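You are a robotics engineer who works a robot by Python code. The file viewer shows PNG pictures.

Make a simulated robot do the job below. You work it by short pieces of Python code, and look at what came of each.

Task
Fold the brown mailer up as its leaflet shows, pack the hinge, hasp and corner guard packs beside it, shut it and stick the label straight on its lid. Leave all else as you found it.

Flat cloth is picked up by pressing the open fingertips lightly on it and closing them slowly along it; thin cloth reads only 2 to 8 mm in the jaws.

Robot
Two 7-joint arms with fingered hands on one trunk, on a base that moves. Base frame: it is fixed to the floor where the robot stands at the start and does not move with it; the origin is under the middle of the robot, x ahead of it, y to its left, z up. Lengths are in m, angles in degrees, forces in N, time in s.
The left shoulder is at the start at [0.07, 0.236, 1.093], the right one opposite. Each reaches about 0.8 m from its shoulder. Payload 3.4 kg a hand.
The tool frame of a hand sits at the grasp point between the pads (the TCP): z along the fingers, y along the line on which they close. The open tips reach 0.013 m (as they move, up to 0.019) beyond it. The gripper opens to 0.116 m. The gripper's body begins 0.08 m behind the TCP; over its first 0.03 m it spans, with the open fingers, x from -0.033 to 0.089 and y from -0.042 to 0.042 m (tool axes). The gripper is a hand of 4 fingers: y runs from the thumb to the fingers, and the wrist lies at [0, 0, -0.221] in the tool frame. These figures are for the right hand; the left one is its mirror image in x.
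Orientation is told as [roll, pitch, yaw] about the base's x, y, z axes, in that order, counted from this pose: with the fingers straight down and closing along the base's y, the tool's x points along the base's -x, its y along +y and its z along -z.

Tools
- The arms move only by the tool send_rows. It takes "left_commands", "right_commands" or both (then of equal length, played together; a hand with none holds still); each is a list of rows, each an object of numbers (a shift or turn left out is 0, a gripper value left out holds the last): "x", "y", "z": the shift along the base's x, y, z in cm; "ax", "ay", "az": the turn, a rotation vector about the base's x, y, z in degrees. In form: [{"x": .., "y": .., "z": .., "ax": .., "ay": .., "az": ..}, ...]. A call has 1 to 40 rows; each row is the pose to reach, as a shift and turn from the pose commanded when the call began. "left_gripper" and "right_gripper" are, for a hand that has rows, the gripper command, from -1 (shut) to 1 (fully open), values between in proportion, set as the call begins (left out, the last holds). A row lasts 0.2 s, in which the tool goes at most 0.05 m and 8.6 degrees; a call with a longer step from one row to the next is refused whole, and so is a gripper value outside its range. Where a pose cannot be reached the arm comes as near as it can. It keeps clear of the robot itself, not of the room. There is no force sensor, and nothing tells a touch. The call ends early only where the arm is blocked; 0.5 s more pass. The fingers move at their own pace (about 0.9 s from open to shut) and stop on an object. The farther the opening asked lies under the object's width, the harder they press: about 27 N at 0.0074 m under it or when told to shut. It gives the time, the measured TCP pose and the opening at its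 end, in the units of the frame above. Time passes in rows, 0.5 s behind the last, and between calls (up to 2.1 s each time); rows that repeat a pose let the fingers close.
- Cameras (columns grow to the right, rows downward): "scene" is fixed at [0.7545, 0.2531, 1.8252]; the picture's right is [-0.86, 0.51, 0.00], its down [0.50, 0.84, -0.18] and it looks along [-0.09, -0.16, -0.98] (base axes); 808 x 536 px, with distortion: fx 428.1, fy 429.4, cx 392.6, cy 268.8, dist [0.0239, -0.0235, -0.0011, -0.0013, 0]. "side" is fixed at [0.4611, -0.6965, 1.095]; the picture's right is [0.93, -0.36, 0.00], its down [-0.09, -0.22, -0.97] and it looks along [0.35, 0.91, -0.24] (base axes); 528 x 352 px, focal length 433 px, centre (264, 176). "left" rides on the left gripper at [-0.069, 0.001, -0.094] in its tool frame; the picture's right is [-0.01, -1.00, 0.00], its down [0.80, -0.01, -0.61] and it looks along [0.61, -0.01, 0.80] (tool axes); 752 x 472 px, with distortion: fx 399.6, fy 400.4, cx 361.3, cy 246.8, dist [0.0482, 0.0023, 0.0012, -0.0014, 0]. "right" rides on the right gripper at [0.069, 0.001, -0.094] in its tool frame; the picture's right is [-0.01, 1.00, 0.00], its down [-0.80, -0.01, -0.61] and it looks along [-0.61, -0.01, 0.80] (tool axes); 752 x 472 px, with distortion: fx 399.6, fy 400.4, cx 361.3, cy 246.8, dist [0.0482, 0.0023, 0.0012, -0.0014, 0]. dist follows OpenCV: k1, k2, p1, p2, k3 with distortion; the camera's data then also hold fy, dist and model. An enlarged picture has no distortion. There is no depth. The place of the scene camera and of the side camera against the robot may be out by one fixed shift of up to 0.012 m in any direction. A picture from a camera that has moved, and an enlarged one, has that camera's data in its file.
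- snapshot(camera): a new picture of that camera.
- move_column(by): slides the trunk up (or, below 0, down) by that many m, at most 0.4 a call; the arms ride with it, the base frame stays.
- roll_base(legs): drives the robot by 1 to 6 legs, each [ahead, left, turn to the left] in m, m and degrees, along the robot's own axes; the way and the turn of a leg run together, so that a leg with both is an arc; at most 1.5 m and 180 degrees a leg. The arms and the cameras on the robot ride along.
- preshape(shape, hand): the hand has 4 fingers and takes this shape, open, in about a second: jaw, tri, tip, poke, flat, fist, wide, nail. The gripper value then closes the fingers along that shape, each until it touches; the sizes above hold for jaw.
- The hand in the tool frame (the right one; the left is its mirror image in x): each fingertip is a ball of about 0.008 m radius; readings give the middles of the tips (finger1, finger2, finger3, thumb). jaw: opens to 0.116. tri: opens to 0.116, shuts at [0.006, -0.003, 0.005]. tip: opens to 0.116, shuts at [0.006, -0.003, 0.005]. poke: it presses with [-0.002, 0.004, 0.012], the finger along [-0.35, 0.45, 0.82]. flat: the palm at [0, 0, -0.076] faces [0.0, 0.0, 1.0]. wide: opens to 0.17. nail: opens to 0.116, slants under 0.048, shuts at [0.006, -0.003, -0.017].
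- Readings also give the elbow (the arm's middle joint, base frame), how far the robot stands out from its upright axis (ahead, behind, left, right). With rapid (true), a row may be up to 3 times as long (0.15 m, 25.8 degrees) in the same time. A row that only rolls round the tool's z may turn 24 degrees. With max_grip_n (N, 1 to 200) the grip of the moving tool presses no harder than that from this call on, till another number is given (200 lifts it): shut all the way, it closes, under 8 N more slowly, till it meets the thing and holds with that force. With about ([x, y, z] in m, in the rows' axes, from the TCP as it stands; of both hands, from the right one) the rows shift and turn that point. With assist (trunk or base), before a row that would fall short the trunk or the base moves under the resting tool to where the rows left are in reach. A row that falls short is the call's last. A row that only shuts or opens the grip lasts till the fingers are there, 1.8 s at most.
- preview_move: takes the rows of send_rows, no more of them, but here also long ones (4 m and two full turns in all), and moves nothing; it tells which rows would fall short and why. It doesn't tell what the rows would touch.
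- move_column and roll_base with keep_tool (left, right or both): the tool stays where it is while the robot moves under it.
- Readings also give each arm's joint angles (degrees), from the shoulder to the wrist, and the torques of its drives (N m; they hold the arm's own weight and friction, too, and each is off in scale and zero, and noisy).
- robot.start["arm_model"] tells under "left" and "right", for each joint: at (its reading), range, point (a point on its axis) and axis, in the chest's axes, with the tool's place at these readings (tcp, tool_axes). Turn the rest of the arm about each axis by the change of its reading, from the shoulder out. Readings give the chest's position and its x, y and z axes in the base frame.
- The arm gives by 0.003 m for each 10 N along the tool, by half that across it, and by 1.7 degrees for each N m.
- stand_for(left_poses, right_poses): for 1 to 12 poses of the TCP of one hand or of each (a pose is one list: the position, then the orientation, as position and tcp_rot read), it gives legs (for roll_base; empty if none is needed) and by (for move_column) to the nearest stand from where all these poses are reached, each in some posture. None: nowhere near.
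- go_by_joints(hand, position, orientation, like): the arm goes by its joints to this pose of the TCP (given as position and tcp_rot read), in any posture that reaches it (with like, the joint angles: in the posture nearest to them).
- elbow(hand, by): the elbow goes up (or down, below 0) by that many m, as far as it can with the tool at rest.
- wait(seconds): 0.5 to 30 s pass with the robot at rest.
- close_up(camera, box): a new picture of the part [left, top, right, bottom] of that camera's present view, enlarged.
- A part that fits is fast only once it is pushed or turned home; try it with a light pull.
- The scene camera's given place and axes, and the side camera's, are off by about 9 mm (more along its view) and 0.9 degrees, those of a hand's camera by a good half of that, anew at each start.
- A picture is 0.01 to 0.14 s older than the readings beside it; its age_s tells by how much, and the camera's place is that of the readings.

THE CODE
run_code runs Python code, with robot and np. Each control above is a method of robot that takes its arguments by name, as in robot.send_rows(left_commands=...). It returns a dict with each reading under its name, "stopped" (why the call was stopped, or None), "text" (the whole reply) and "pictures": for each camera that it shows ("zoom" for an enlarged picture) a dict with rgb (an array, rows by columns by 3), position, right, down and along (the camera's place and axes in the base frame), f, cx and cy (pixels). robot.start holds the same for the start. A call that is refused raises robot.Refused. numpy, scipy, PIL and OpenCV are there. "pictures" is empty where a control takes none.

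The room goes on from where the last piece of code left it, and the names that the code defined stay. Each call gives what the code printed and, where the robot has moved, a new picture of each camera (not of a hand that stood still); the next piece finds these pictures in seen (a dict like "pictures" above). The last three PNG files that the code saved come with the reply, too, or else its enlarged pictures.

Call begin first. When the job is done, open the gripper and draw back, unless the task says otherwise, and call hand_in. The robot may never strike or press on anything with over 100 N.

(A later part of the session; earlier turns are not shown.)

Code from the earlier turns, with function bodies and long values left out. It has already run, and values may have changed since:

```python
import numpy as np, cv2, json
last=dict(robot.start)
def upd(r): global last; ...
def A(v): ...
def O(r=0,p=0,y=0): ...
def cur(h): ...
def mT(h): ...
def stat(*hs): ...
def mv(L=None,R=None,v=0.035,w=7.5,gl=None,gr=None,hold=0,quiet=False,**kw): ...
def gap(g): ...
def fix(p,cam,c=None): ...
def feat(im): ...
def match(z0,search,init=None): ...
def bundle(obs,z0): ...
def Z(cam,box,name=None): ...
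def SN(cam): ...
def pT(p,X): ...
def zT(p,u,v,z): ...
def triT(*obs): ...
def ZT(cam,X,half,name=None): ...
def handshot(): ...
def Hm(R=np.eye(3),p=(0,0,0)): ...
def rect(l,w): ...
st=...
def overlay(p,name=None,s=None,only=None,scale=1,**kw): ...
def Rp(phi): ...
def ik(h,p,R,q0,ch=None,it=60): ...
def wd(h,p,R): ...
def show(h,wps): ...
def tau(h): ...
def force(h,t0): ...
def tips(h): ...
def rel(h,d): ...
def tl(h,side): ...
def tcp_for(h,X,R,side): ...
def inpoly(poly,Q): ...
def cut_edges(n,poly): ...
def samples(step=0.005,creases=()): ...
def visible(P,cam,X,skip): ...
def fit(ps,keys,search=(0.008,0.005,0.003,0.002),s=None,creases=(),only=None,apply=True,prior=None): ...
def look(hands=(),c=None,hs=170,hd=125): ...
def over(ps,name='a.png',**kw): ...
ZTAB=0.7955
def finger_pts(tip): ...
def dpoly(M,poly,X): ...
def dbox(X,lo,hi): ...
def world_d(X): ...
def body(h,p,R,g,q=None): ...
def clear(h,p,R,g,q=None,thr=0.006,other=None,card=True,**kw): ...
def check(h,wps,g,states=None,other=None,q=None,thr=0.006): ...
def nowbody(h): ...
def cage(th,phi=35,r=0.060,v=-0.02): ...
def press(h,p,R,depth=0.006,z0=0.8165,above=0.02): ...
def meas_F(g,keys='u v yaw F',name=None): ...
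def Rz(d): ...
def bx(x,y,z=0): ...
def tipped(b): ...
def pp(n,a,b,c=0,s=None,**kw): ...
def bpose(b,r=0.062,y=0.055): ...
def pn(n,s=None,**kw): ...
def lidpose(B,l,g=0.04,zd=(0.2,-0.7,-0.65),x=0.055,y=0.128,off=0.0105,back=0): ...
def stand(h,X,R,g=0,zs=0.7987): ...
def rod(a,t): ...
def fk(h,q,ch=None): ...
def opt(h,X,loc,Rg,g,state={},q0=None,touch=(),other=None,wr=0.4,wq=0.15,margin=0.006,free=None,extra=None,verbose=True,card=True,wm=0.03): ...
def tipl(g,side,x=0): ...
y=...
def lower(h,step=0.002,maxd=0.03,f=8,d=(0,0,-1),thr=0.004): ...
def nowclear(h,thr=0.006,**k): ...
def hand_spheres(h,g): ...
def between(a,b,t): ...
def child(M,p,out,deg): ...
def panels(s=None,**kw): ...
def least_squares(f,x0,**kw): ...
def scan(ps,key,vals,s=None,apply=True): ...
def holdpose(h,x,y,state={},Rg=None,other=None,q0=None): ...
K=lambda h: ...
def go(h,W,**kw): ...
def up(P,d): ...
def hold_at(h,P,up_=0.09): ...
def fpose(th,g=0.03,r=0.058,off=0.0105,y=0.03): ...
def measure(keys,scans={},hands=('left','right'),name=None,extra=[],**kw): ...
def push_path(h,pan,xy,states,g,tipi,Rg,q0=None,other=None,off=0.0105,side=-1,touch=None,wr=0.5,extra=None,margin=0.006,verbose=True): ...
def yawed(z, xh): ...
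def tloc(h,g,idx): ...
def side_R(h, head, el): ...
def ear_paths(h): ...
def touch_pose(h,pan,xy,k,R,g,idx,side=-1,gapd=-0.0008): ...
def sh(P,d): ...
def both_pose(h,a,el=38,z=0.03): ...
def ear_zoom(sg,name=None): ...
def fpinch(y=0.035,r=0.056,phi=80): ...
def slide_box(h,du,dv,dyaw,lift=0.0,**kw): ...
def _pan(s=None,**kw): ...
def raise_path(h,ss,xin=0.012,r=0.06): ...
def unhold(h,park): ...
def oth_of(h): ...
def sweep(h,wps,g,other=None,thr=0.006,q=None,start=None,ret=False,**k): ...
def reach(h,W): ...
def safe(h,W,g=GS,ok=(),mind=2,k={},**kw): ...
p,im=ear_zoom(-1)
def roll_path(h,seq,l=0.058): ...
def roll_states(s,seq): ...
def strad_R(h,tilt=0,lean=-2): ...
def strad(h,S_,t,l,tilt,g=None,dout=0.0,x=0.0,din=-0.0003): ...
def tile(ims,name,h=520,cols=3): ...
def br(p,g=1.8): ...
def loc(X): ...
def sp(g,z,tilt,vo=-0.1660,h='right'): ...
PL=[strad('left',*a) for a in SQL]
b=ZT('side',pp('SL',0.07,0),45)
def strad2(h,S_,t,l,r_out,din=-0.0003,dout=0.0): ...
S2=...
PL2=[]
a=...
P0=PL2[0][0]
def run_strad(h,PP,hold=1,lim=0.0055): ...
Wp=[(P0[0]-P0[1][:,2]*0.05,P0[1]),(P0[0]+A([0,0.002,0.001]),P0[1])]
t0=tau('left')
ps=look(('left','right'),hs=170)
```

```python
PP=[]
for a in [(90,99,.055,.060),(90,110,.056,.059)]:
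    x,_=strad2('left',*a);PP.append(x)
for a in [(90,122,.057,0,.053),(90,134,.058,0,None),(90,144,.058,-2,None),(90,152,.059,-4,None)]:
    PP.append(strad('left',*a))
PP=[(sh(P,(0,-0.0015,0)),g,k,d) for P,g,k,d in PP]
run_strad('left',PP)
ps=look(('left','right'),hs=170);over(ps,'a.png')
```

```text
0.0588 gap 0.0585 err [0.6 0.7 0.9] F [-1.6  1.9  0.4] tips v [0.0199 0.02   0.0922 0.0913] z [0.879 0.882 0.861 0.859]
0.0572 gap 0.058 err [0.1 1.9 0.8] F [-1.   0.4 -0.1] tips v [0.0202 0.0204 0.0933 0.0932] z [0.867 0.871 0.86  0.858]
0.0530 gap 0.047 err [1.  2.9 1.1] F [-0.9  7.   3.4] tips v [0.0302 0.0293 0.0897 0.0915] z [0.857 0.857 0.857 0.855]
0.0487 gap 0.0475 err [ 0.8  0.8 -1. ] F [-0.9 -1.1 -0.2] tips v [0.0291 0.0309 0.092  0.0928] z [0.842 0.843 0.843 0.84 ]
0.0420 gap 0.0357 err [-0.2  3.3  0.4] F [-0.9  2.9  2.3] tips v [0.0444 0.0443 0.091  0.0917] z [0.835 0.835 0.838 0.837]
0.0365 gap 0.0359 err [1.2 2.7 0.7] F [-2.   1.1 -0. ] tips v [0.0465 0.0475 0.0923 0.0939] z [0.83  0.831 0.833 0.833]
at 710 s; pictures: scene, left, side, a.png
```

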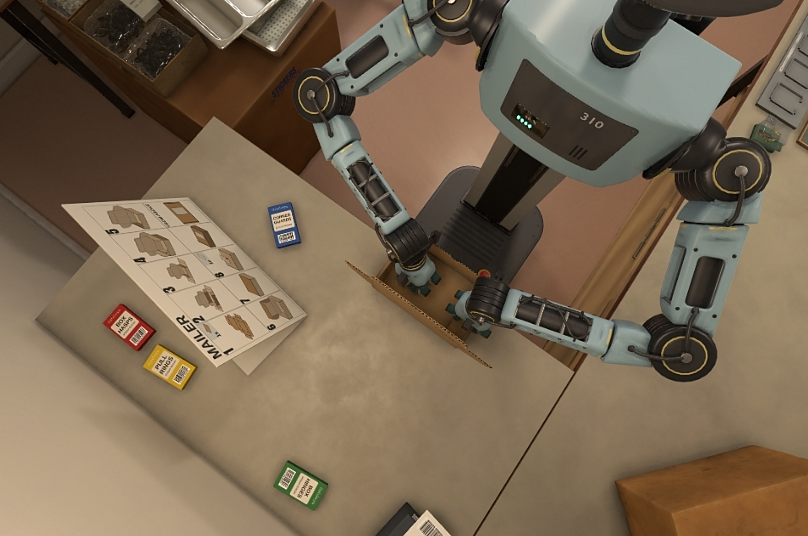

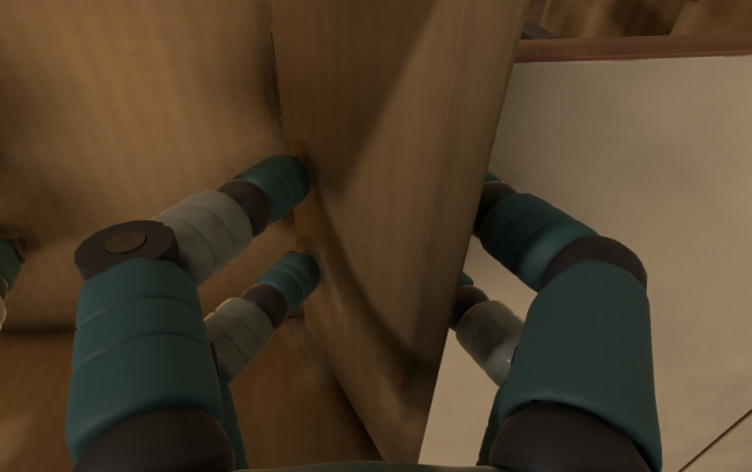

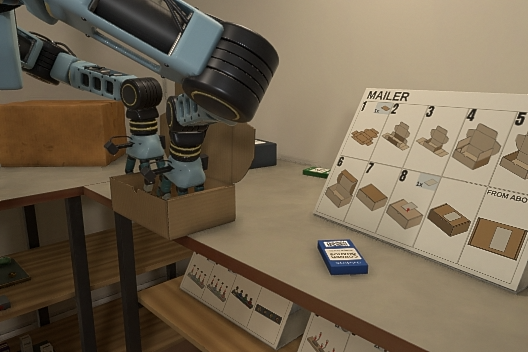

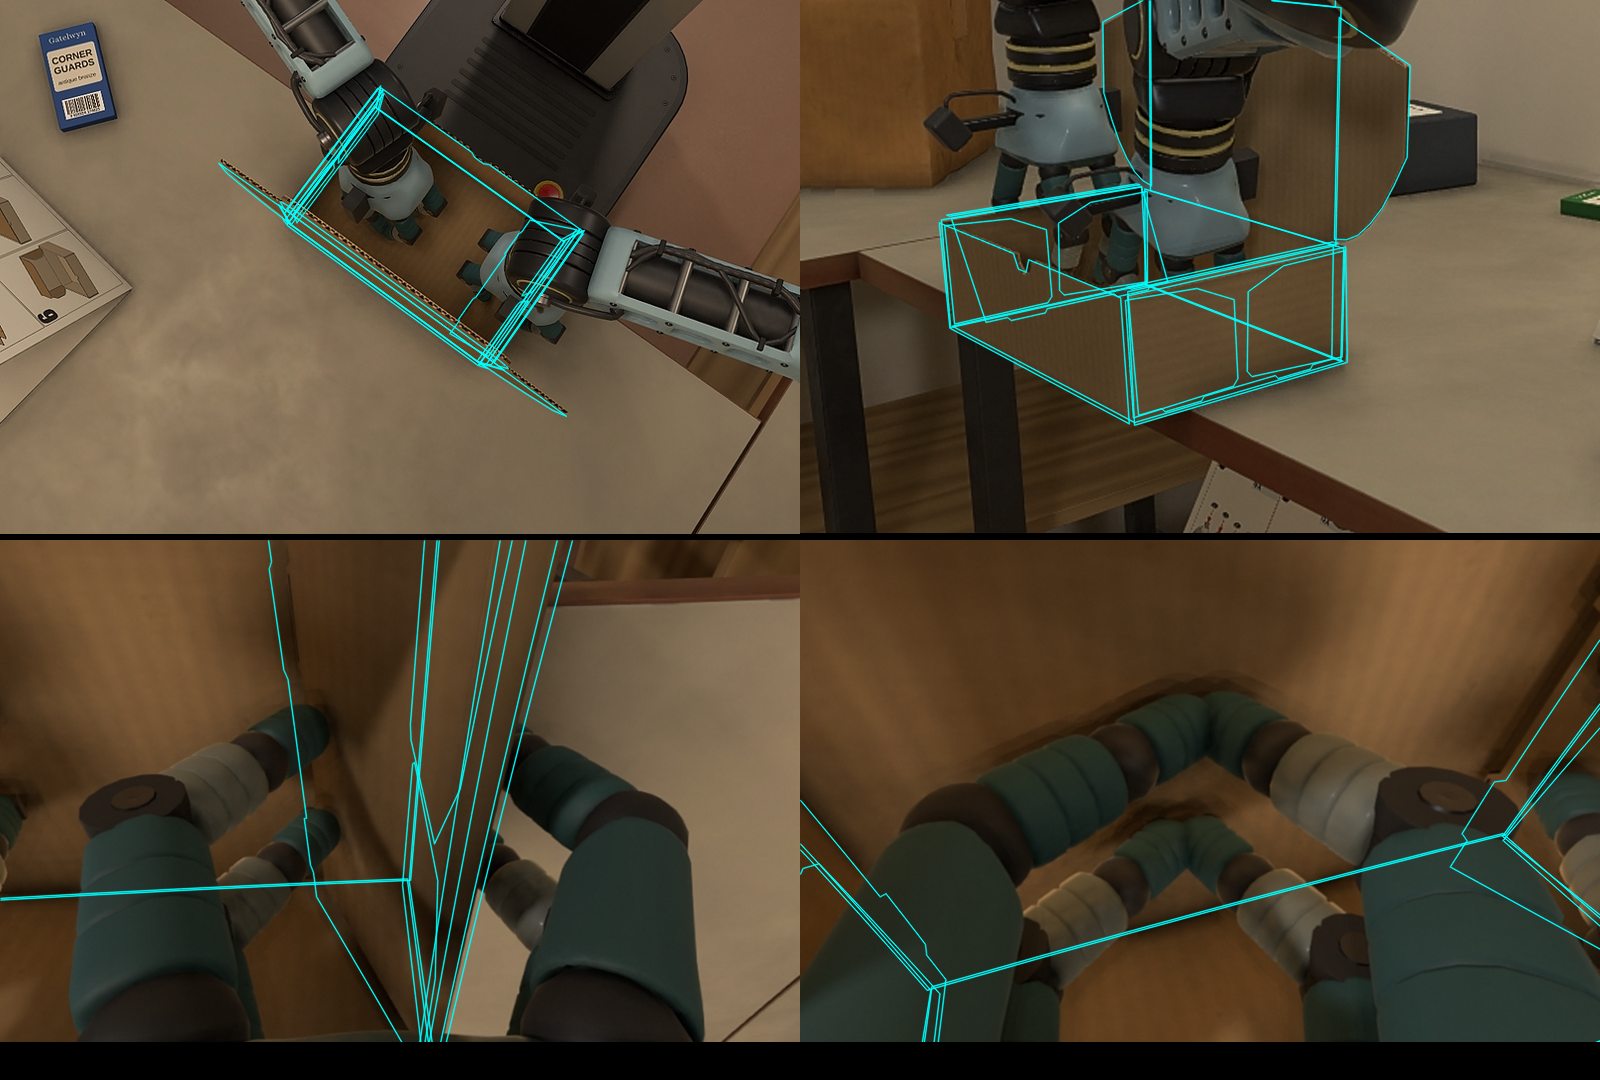

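```python
u0=0.6207;k=PL[-1][2];vo=0.0912
ok=run_strad('left',[(sp(0.034,0.824,-4,vo,'left'),0.034,k,0),(sp(0.034,0.8165,-4,vo,'left'),0.034,k,0)],hold=1)
def rep(h): print('gap',last[h+'_finger_gap'],'err',((mT(h)[0]-cur(h)[0])*1000).round(1),'F',force(h,t0).round(1),'tips v',tips(h)[:,1].round(4),'z',tips(h)[:,2].round(4))
if ok:
  for g,t in ((0.028,-4),(0.022,-1),(0.016,2)):
    go('left',[sp(g,0.8165,t,vo,'left')],v=0.003,w=1,quiet=True,hold=2,gl=gap(g),max_grip_n=22);rep('left')
a=Z('right',[600,120,752,330]);b=SN('left')
tile([br(a),br(b)],'b.png',h=500,cols=2)
```

```text
0.0340 gap 0.0335 err [0.9 1.  0.3] F [-1.2  1.1  0.1] tips v [0.045  0.0468 0.0912 0.0924] z [0.822 0.822 0.825 0.824]
0.0340 gap 0.0346 err [0.3 0.3 0.8] F [-1.5  1.   0.3] tips v [0.0433 0.0449 0.0916 0.0928] z [0.814 0.816 0.818 0.817]
gap 0.029 err [ 0.3  2.2 -0.8] F [-0.7  1.4 -4.7] tips v [0.0548 0.055  0.0917 0.0923] z [0.8153 0.8158 0.8167 0.8167]
gap 0.0207 err [-0.6  1.5  0.3] F [-1.   1.4 -1.9] tips v [0.0587 0.0605 0.091  0.0909] z [0.8163 0.8178 0.8187 0.8169]
gap 0.0169 err [ 0.2  1.5 -1.3] F [-1.6  2.  -2.8] tips v [0.0677 0.0685 0.0896 0.0915] z [0.8183 0.8196 0.8176 0.8166]
at 717 s; pictures: scene, left, side, b.png
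```

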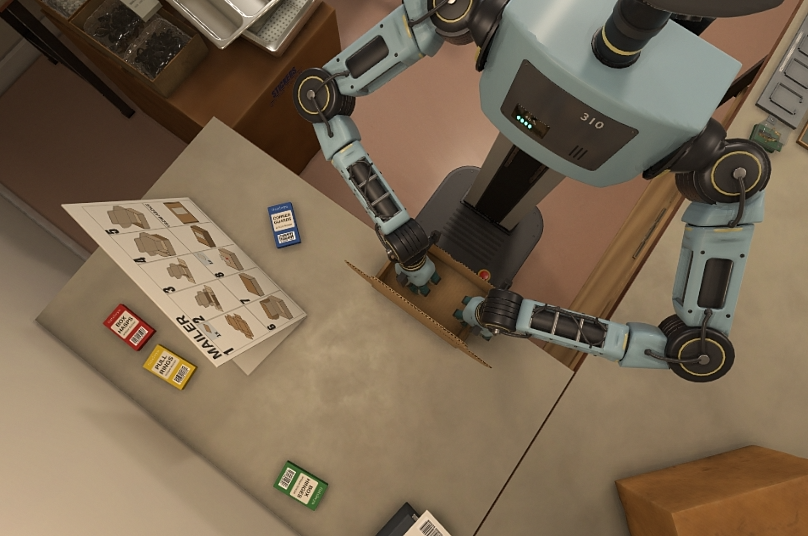

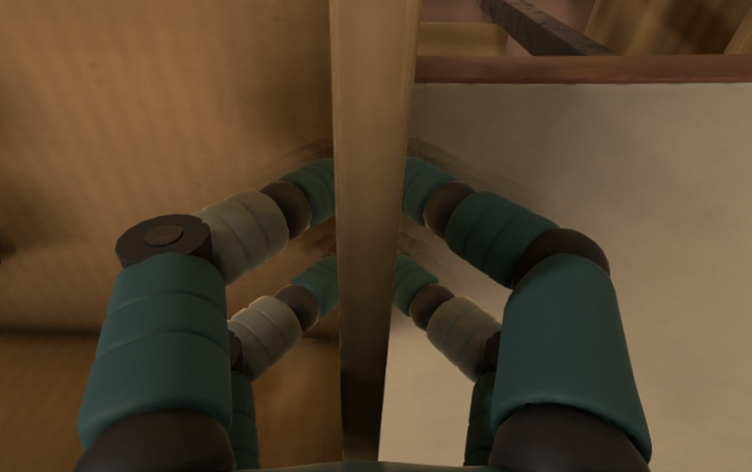

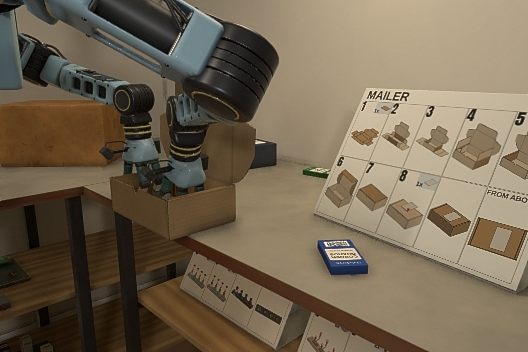

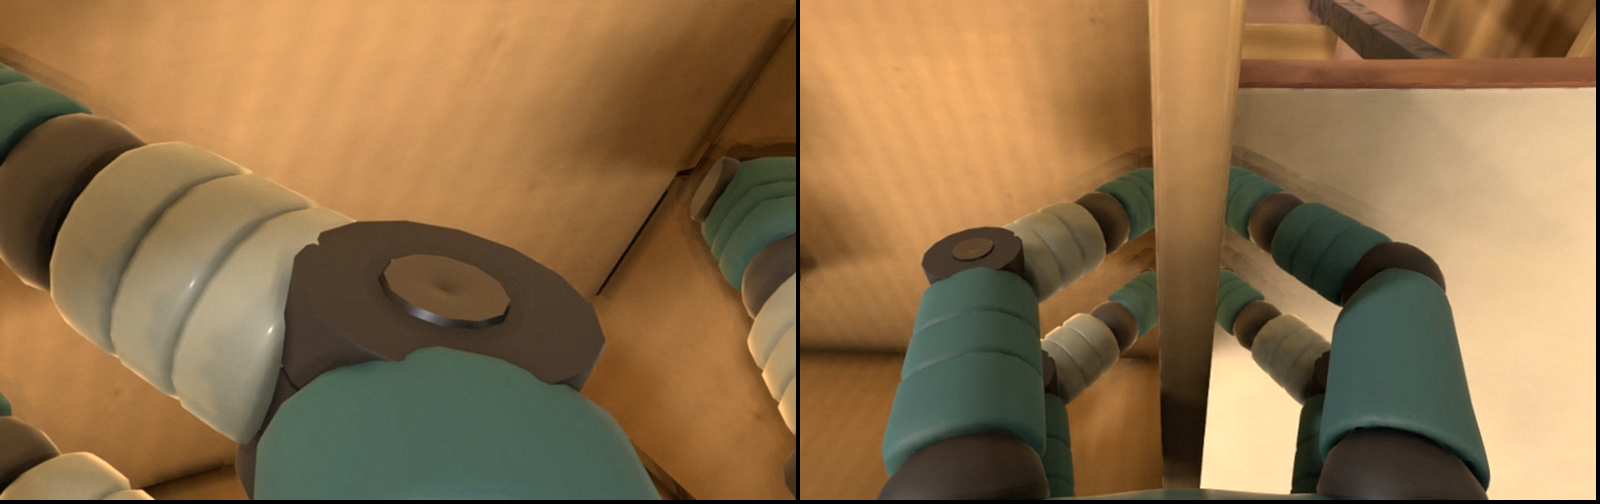

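```python
go('left',[sp(0.012,0.8150,0,vo-0.0005,'left')],v=0.003,w=1,quiet=True,hold=4,gl=gap(0.008),max_grip_n=18);rep('left')
st.update(SL=90,RL=90,IL=90,SR=90,RR=90,IR=90)
upd(robot.wait(seconds=2))
go('right',[rel('right',(0.002,0,0.03))],v=0.01,quiet=True)
go('right',[rel('right',(-0.005,0,0.08)),rel('right',(-0.04,-0.06,0.14))],quiet=True)
ps=measure(['u','v','yaw','F','B','lid'],name='a.png')
```

```text
gap 0.015 err [0.2 0.5 0.3] F [-1.8 -0.4 -0.8] tips v [0.0688 0.0691 0.089  0.09  ] z [0.8182 0.8194 0.8179 0.8178]
fit {'u': 0.6211, 'v': -0.0372, 'yaw': -0.4, 'F': 89.7, 'B': 87.1, 'lid': 0.3} med mm 0.49 {'floor': 31, 'F': 51, 'FR': 6, 'BR': 9, 'SL': 33, 'IL': 48, 'SR': 32, 'IR': 16, 'FL': 5, 'BL': 12, 'WL': 21, 'WR': 40, 'T': 1}
at 724 s; pictures: scene, right, side, a.png
```

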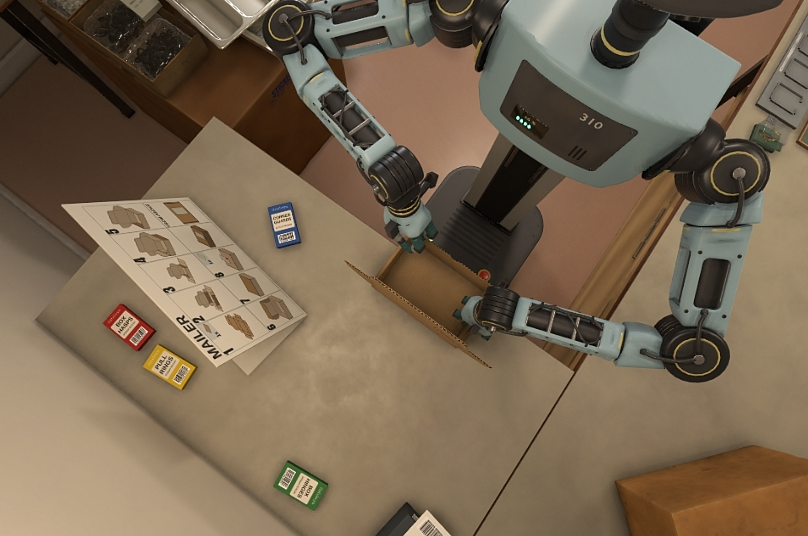

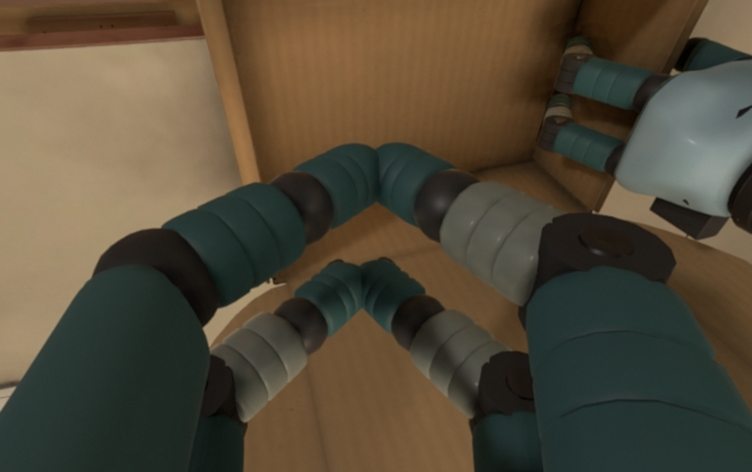

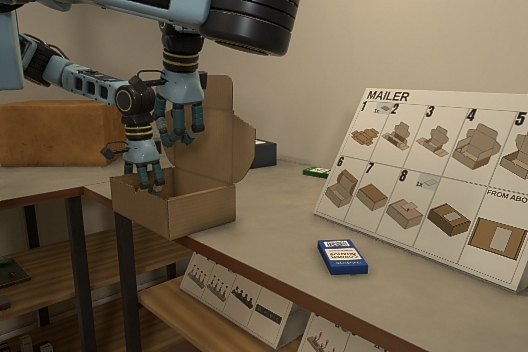

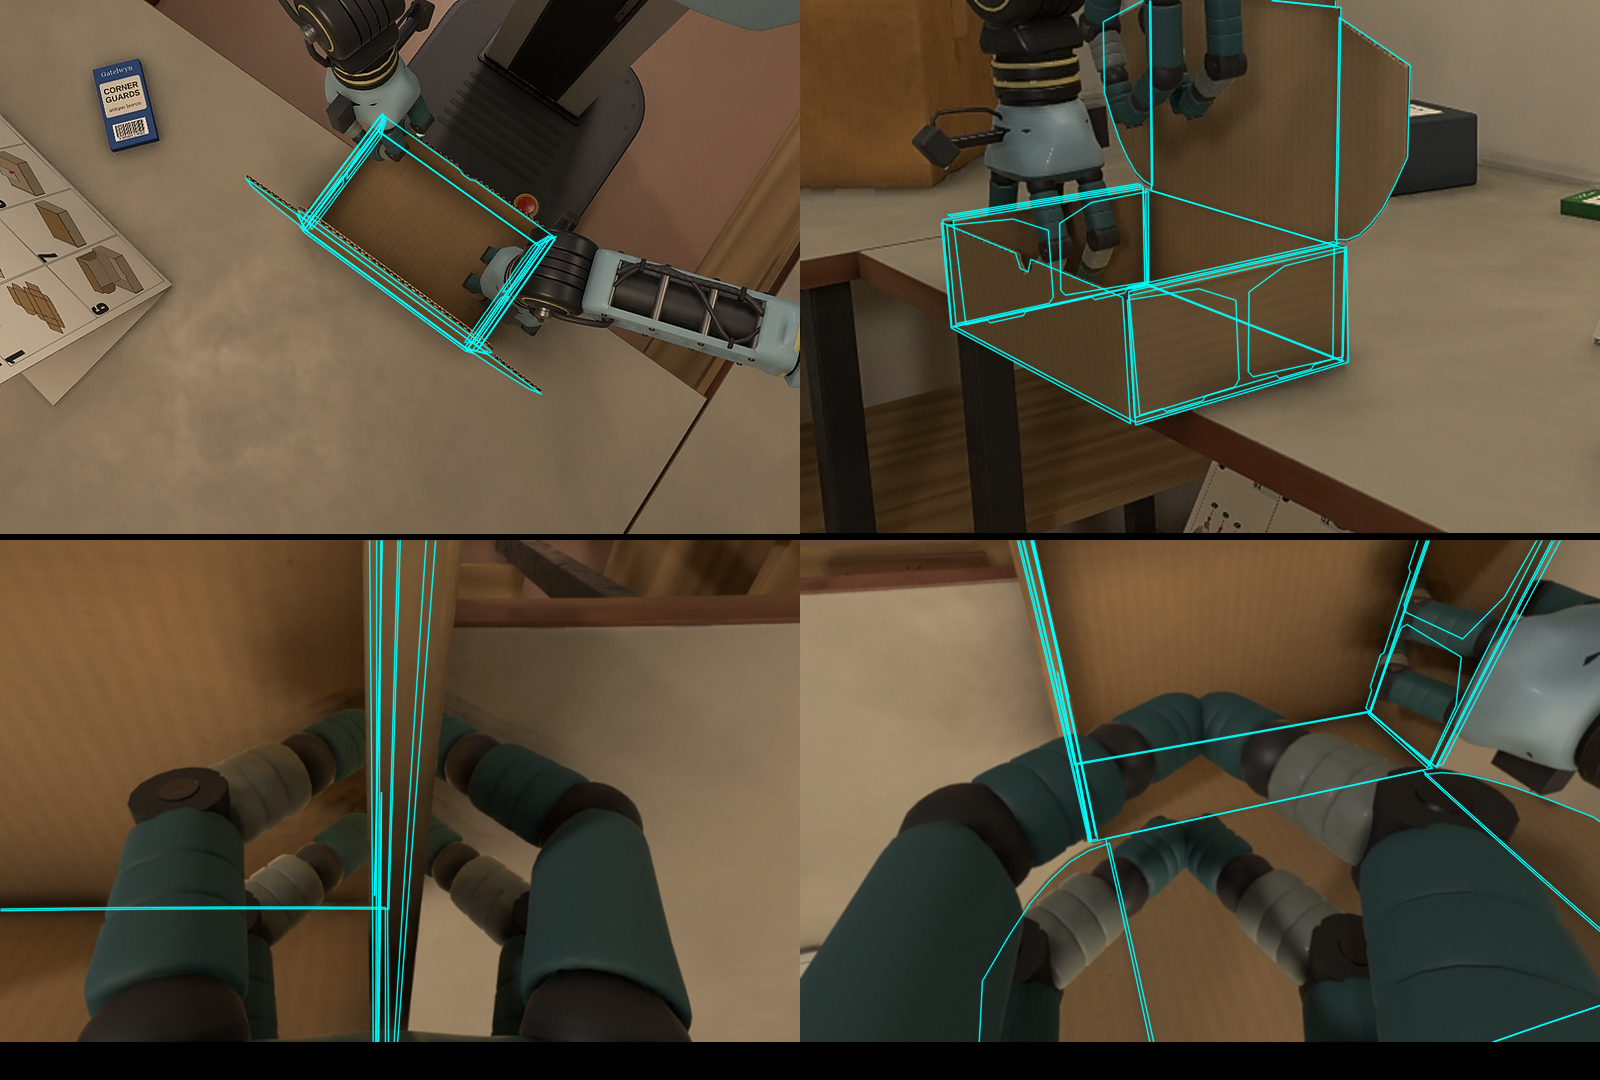

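```python
slide_box('left',0.045,0,0)
mv(gl=gap(0.04),hold=3,quiet=True)
go('left',[rel('left',(0,0,0.09)),rel('left',(-0.05,0.02,0.15))],v=0.02,quiet=True)
ps=measure(['u','v','yaw','F','B','lid','SL','SR'],name='a.png')
a=ZT('scene',bx(0,0,0.04),90)
tile([br(a),br(SN('left'))],'b.png',h=500,cols=2)
```

```text
left p [0.666  0.0768 0.8213] rpy [  0.    1.7 179.8] err mm [0.6 0.1 1.3] deg 0.3 gap 0.0149 q [64.5, 33.8, -92.4, 96.2, 64.9, -75.4, -24.1]
fit {'u': 0.6643, 'v': -0.0374, 'yaw': -1.1, 'F': 90.1, 'B': 87.3, 'lid': 0.1, 'SL': 89.3, 'SR': 91.9} med mm 0.48 {'floor': 34, 'F': 143, 'FR': 7, 'FL': 12, 'BL': 5, 'BR': 13, 'SL': 35, 'IL': 60, 'SR': 39, 'IR': 27, 'WL': 45, 'WR': 30, 'T': 1}
at 731 s; pictures: scene, left, side, a.png, b.png
```

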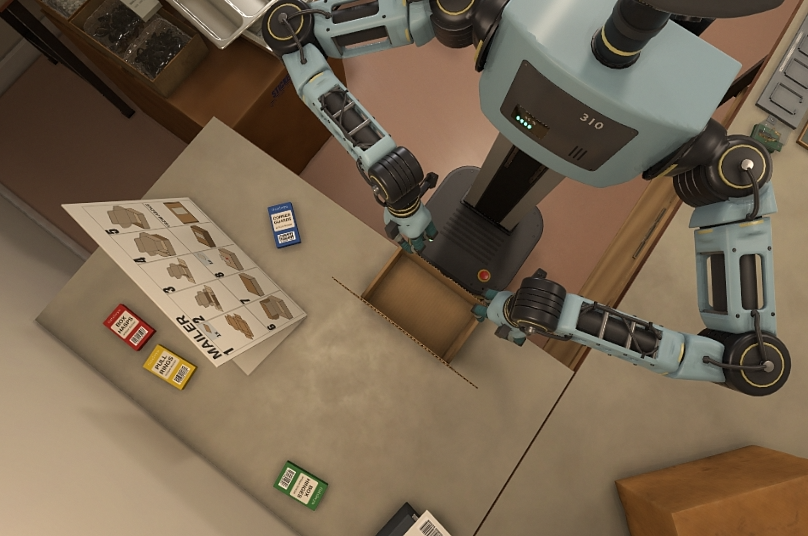

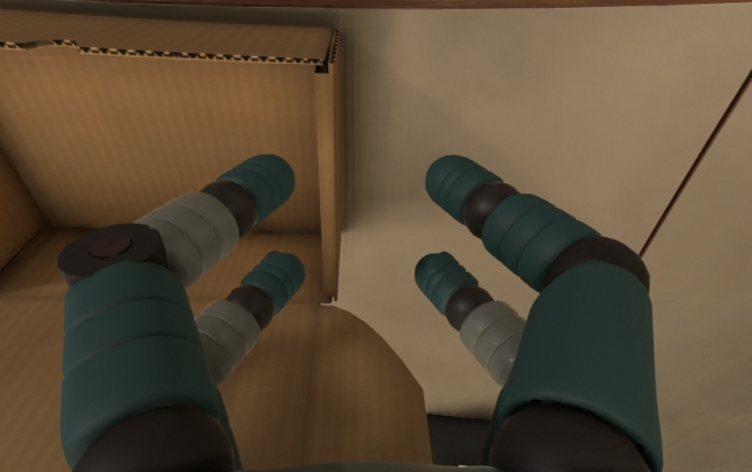

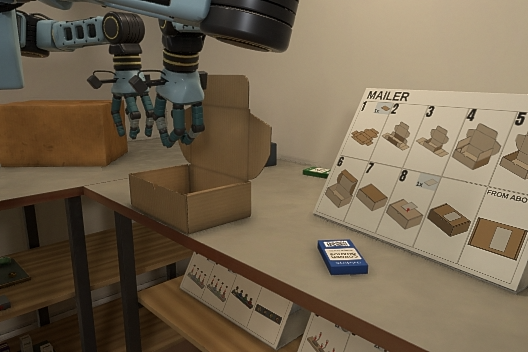

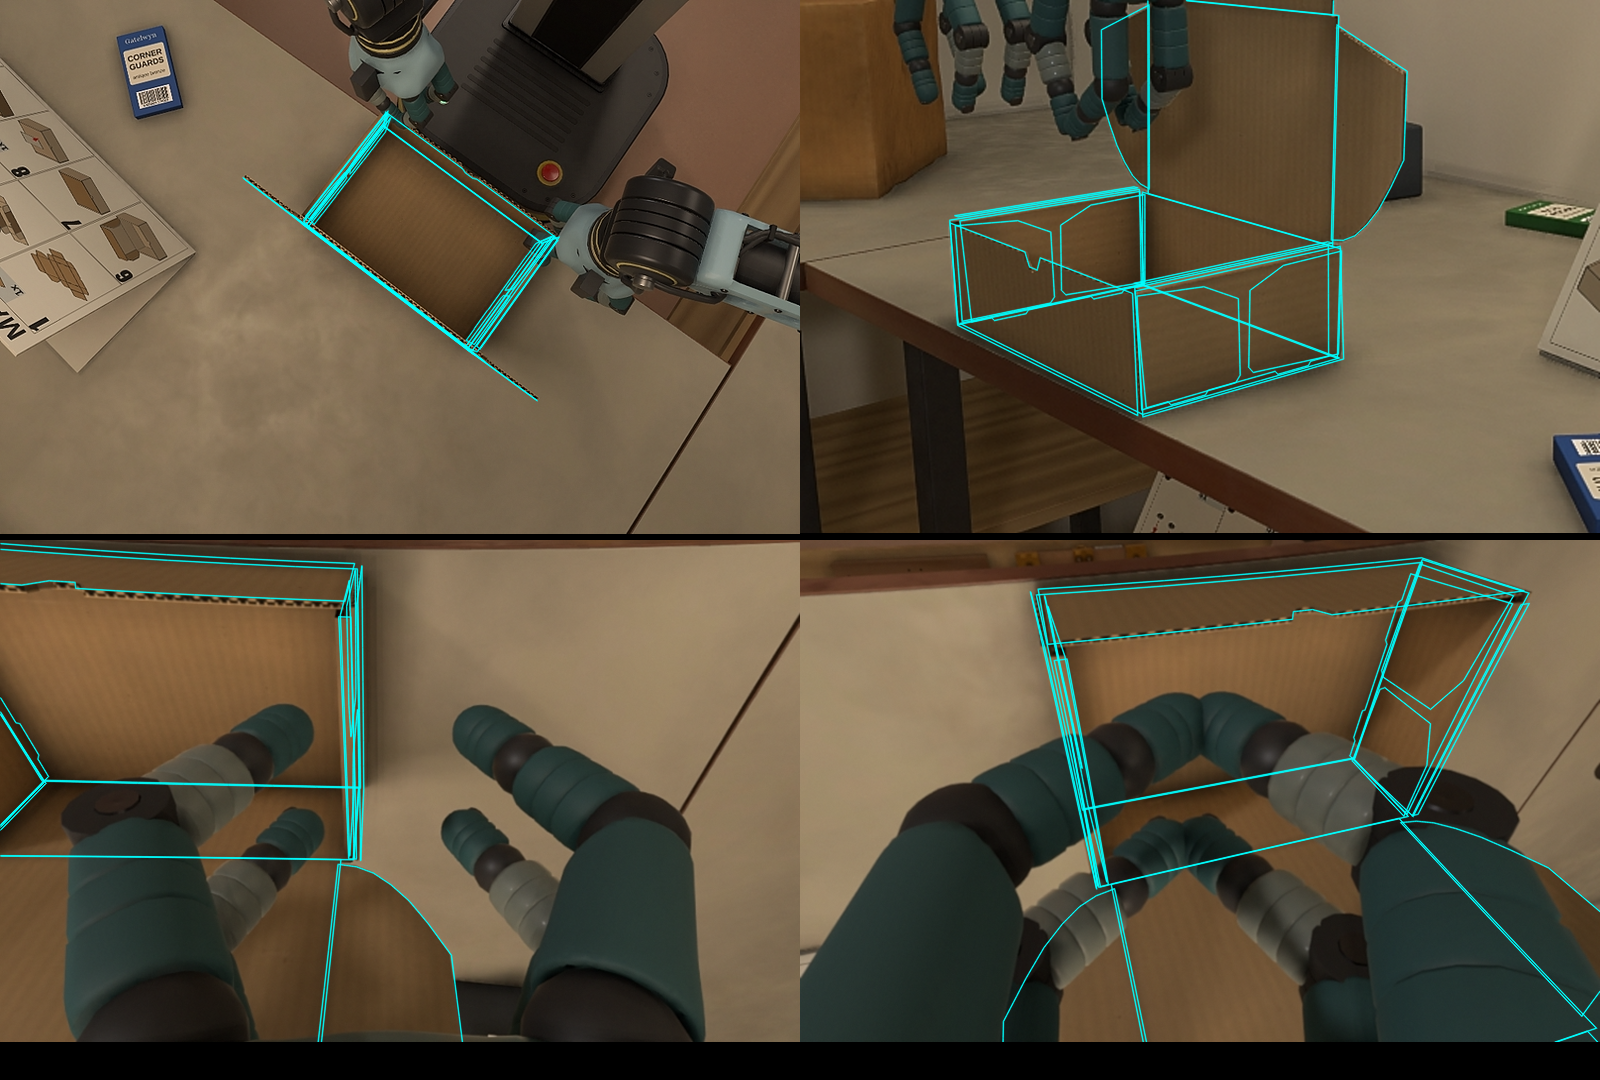

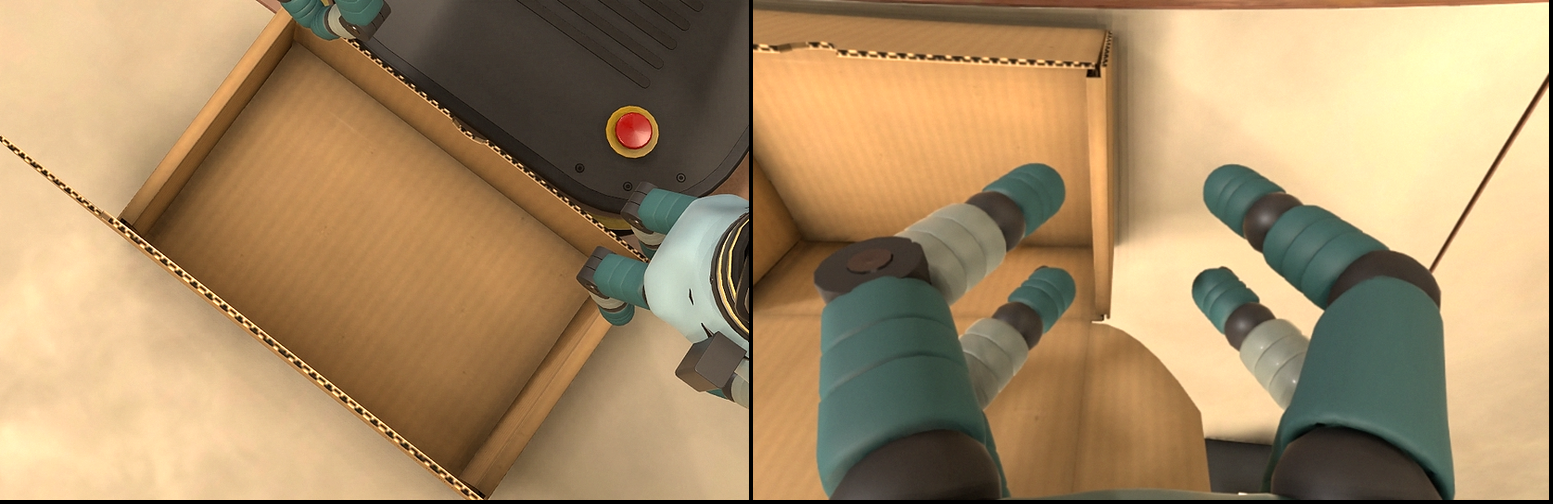

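```python
PK={'blue':(0.70,-0.42),'green':(1.135,-0.025),'red':(1.095,-0.55),'yellow':(1.11,-0.42)}
zs={n:ZT('scene',A([*c,0.81]),42) for n,c in PK.items()}
sb=ZT('side',A([0.70,-0.42,0.805]),32);sg_=ZT('side',A([1.135,-0.025,0.805]),30)
tile([zs[n] for n in PK]+[sb,sg_],'a.png',h=345,cols=3)
l1=Z('side',[315,160,440,245]);l2=Z('side',[405,175,528,275])
tile([l1,l2],'b.png',h=500,cols=2)
print([z['rgb'].shape for z in list(zs.values())+[sb]])
```

```text
[(539, 808, 3), (539, 808, 3), (539, 808, 3), (539, 808, 3), (352, 528, 3)]
at 731 s; pictures: a.png, b.png
```

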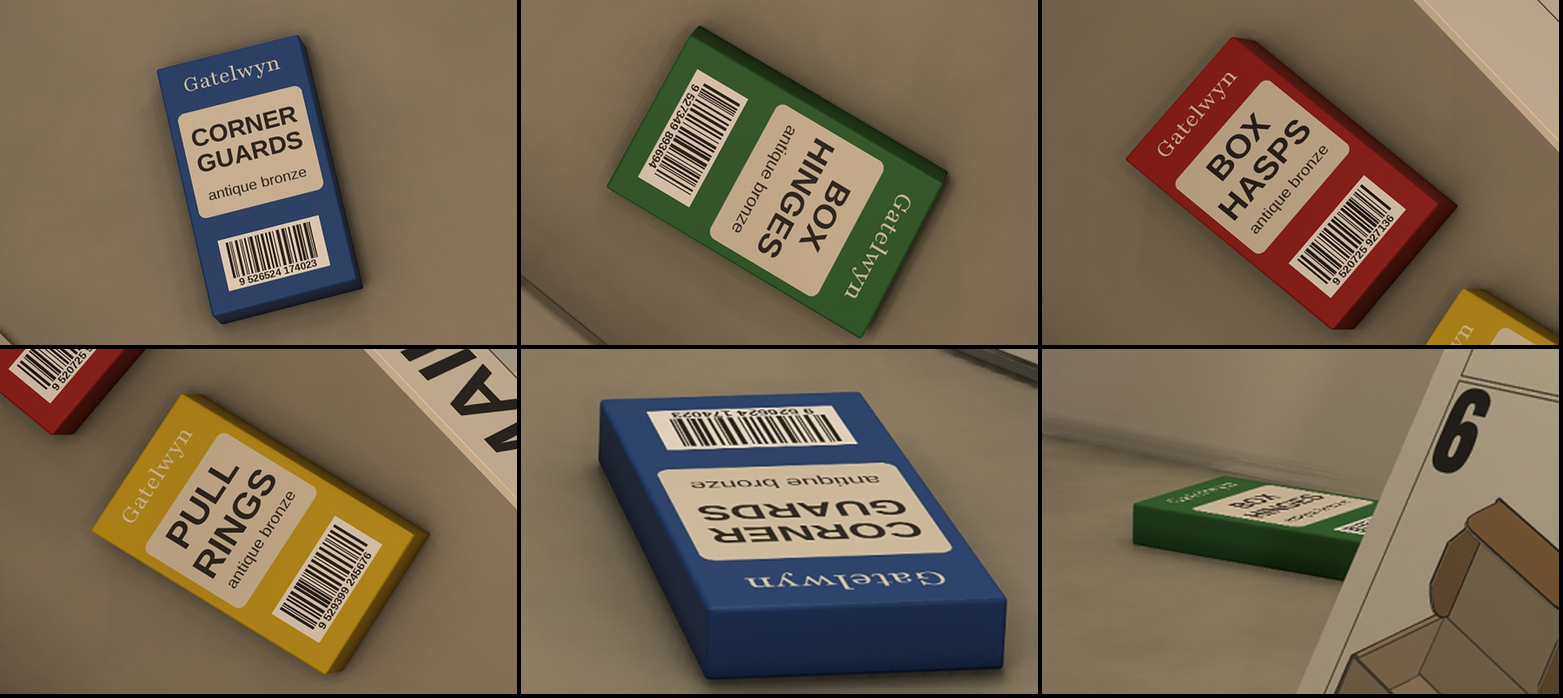

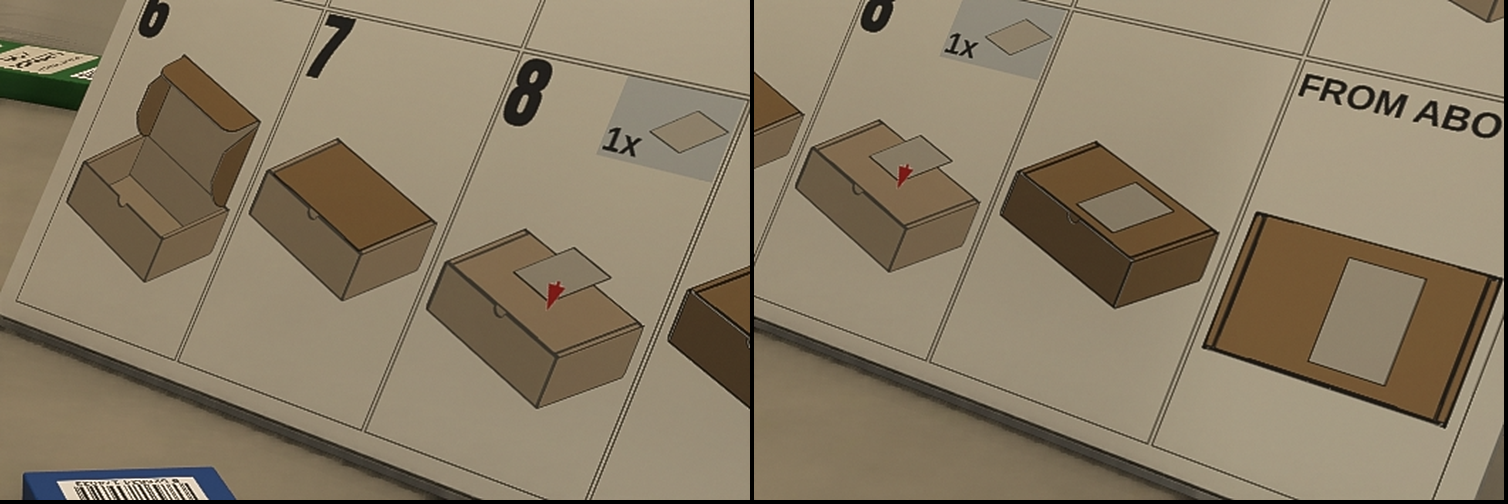

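```python
s1=539/345;s2=352/345
C={'blue':[(157,69),(298,35),(358,281),(213,316)],'green':[(171,36),(422,184),(341,338),(86,187)],'red':[(189,38),(397,205),(293,329),(84,159)],'yellow':[(182,45),(415,185),(327,325),(92,182)]}
Sb=[(485,249),(184,261),(79,52),(341,44)]
for a,b in zip(C['blue'],Sb):
    print(triT((zs['blue'],a[0]*s1,a[1]*s1),(sb,b[0]*s2,b[1]*s2)))
for t,b in (((184,261),(186,329)),((485,249),(482,317)),((79,52),(79,108))):
    Xb=zT(sb,b[0]*s2,b[1]*s2,ZTAB);zz=np.arange(0.8,0.83,0.0002);e=[abs(A(pT(sb,A([Xb[0],Xb[1],z]))).ravel()[1]-t[1]*s2) for z in zz];print(Xb.round(4),zz[np.argmin(e)]-ZTAB)
PKP={}
for n in C:
    X=A([zT(zs[n],a*s1,b*s1,ZTAB+0.015) for a,b in C[n]]);c=X.mean(0);e1_=(X[1]-X[0]+X[2]-X[3])/2;e2_=(X[3]-X[0]+X[2]-X[1])/2
    if np.linalg.norm(e1_)<np.linalg.norm(e2_): e1_,e2_=e2_,e1_
    PKP[n]=(c,np.degrees(np.arctan2(e1_[1],e1_[0])));print(n,c.round(4),np.linalg.norm(e1_).round(4),np.linalg.norm(e2_).round(4),PKP[n][1].round(1))
print(ZTAB)
```

```text
(array([ 0.6901, -0.4783,  0.813 ]), [0.0006, 0.0006])
(array([ 0.6461, -0.4425,  0.8125]), [0.0008, 0.0008])
(array([ 0.7113, -0.3621,  0.8117]), [0.0002, 0.0002])
(array([ 0.7553, -0.3985,  0.8121]), [0.0003, 0.0003])
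[ 0.6513 -0.4387  0.7955] 0.013899999999999024
[ 0.6961 -0.4741  0.7955] 0.013899999999999024
[ 0.7176 -0.3573  0.7955] 0.013099999999999112
blue [ 0.7008 -0.4214  0.8105] 0.1039 0.0571 51.2
green [ 1.1392 -0.0247  0.8105] 0.1034 0.0569 97.4
red [ 1.102  -0.555   0.8105] 0.1041 0.0562 89.4
yellow [ 1.1143 -0.4204  0.8105] 0.1037 0.057 96.6
0.7955
at 731 s; pictures: none, as the robot has not moved
```

```python
PL_,PW_,PH_=0.104,0.057,0.014
def pack_pts(n,z=None):
    c,y=PKP[n];z=ZTAB+PH_ if z is None else z
    return A([A([c[0],c[1],z])+Rz(y)@A([a*PL_/2,b*PW_/2,0]) for a,b in ((1,1),(1,-1),(-1,-1),(-1,1))])
def drawp(p,polys,g=1.0):
    im=np.ascontiguousarray(np.clip(np.asarray(p['rgb']).astype(float)*g,0,255).astype(np.uint8))
    for X in polys:
        Y=np.vstack([np.linspace(X[i],X[(i+1)%len(X)],8) for i in range(len(X))])
        uv=A([A(pT(p,y)).ravel()[:2] for y in Y]);cv2.polylines(im,[(uv*16).astype(np.int32)],True,(0,255,255),1,cv2.LINE_AA,4)
    return im
LP=(A([0.52,0.16,1.0]),O(0,0,180))
safe('left',[LP],0.04)
c,y=PKP['blue'];Gb=(A([c[0],c[1],ZTAB+0.018]),O(0,0,y))
mv(gr=gap(0.085),hold=0,quiet=True)
safe('right',[(A([0.60,-0.30,0.96]),O(0,0,25)),up(Gb,0.06)],0.085,hold=2);stat('right')
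p=SN('right');tile([drawp(p,[pack_pts('blue')],1.3)],'a.png',h=700)
for g in (0,0.03,0.057,0.07,0.085,0.116):
    C_,r_,nm=hand_spheres('right',g);print(g,(C_[:,2]+r_).max().round(4),(C_[:,1]+r_)[:56].max().round(4))
```

```text
left hand would fall short: row 1 (row 1: joint 4 at its end (1 is at the shoulder); short by 0.006 m and 0.0 degrees; the last pose is in reach with the trunk moved by -0.05 m; with assist the robot looks for a place from which the rows are in reach)
left fingertips at the last pose, as now bent (base frame): [[0.41, 0.319, 0.997], [0.445, 0.334, 0.997], [0.422, 0.385, 0.996], [0.387, 0.37, 0.997]]
Traceback (most recent call last):
  File "code112", line 12, in <module>
    safe('left',[LP],0.04)
    ~~~~^^^^^^^^^^^^^^^^^^
  File "code73", line 24, in safe
    assert reach(h,W)
           ~~~~~^^^^^
AssertionError
at 731 s; pictures: scene, side
```

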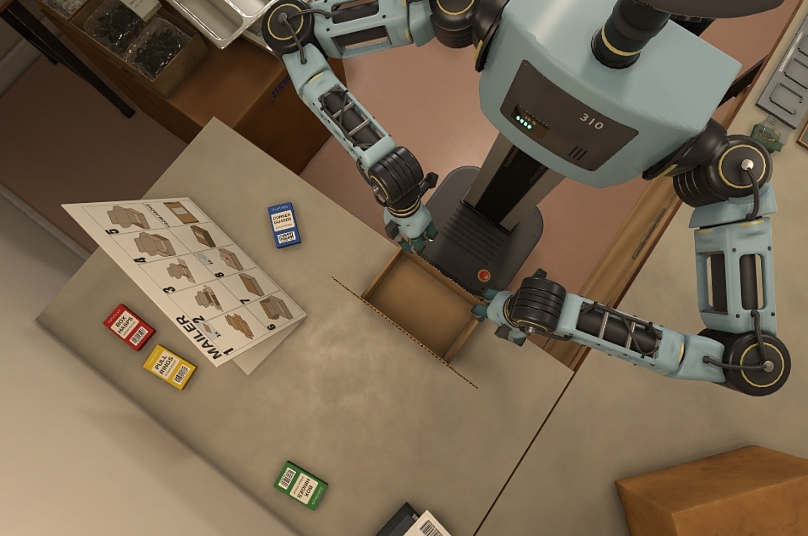

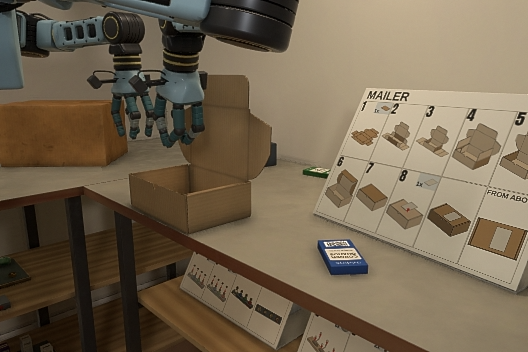

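```python
LP=(A([0.58,0.19,0.98]),O(0,0,180))
safe('left',[LP],0.04)
c,y=PKP['blue'];Gb=(A([c[0],c[1],ZTAB+0.018]),O(0,0,y))
safe('right',[(A([0.62,-0.30,0.96]),O(0,0,25))],0)
mv(gr=gap(0.085),hold=0,quiet=True)
safe('right',[up(Gb,0.06)],0.085,hold=2);stat('right')
p=SN('right');tile([drawp(p,[pack_pts('blue')],1.3)],'a.png',h=700)
for g in (0,0.03,0.057,0.07,0.085,0.116):
    C_,r_,nm=hand_spheres('right',g);print(g,(C_[:,2]+r_).max().round(4),(C_[:,1]+r_)[:56].max().round(4))
```

```text
right p [ 0.6994 -0.421   0.873 ] rpy [ 0.3  0.  51.1] err mm [-1.4  0.4 -0.5] deg 0.3 gap 0.0851 q [64.1, 66.9, -80.7, 88.7, 80.4, -75.3, -118.7]
0 0.0186 0.0516
0.03 0.0186 0.0609
0.057 0.0182 0.0666
0.07 0.0179 0.0685
0.085 0.0174 0.0699
0.116 0.0155 0.0762
at 737 s; pictures: scene, right, left, side, a.png
```

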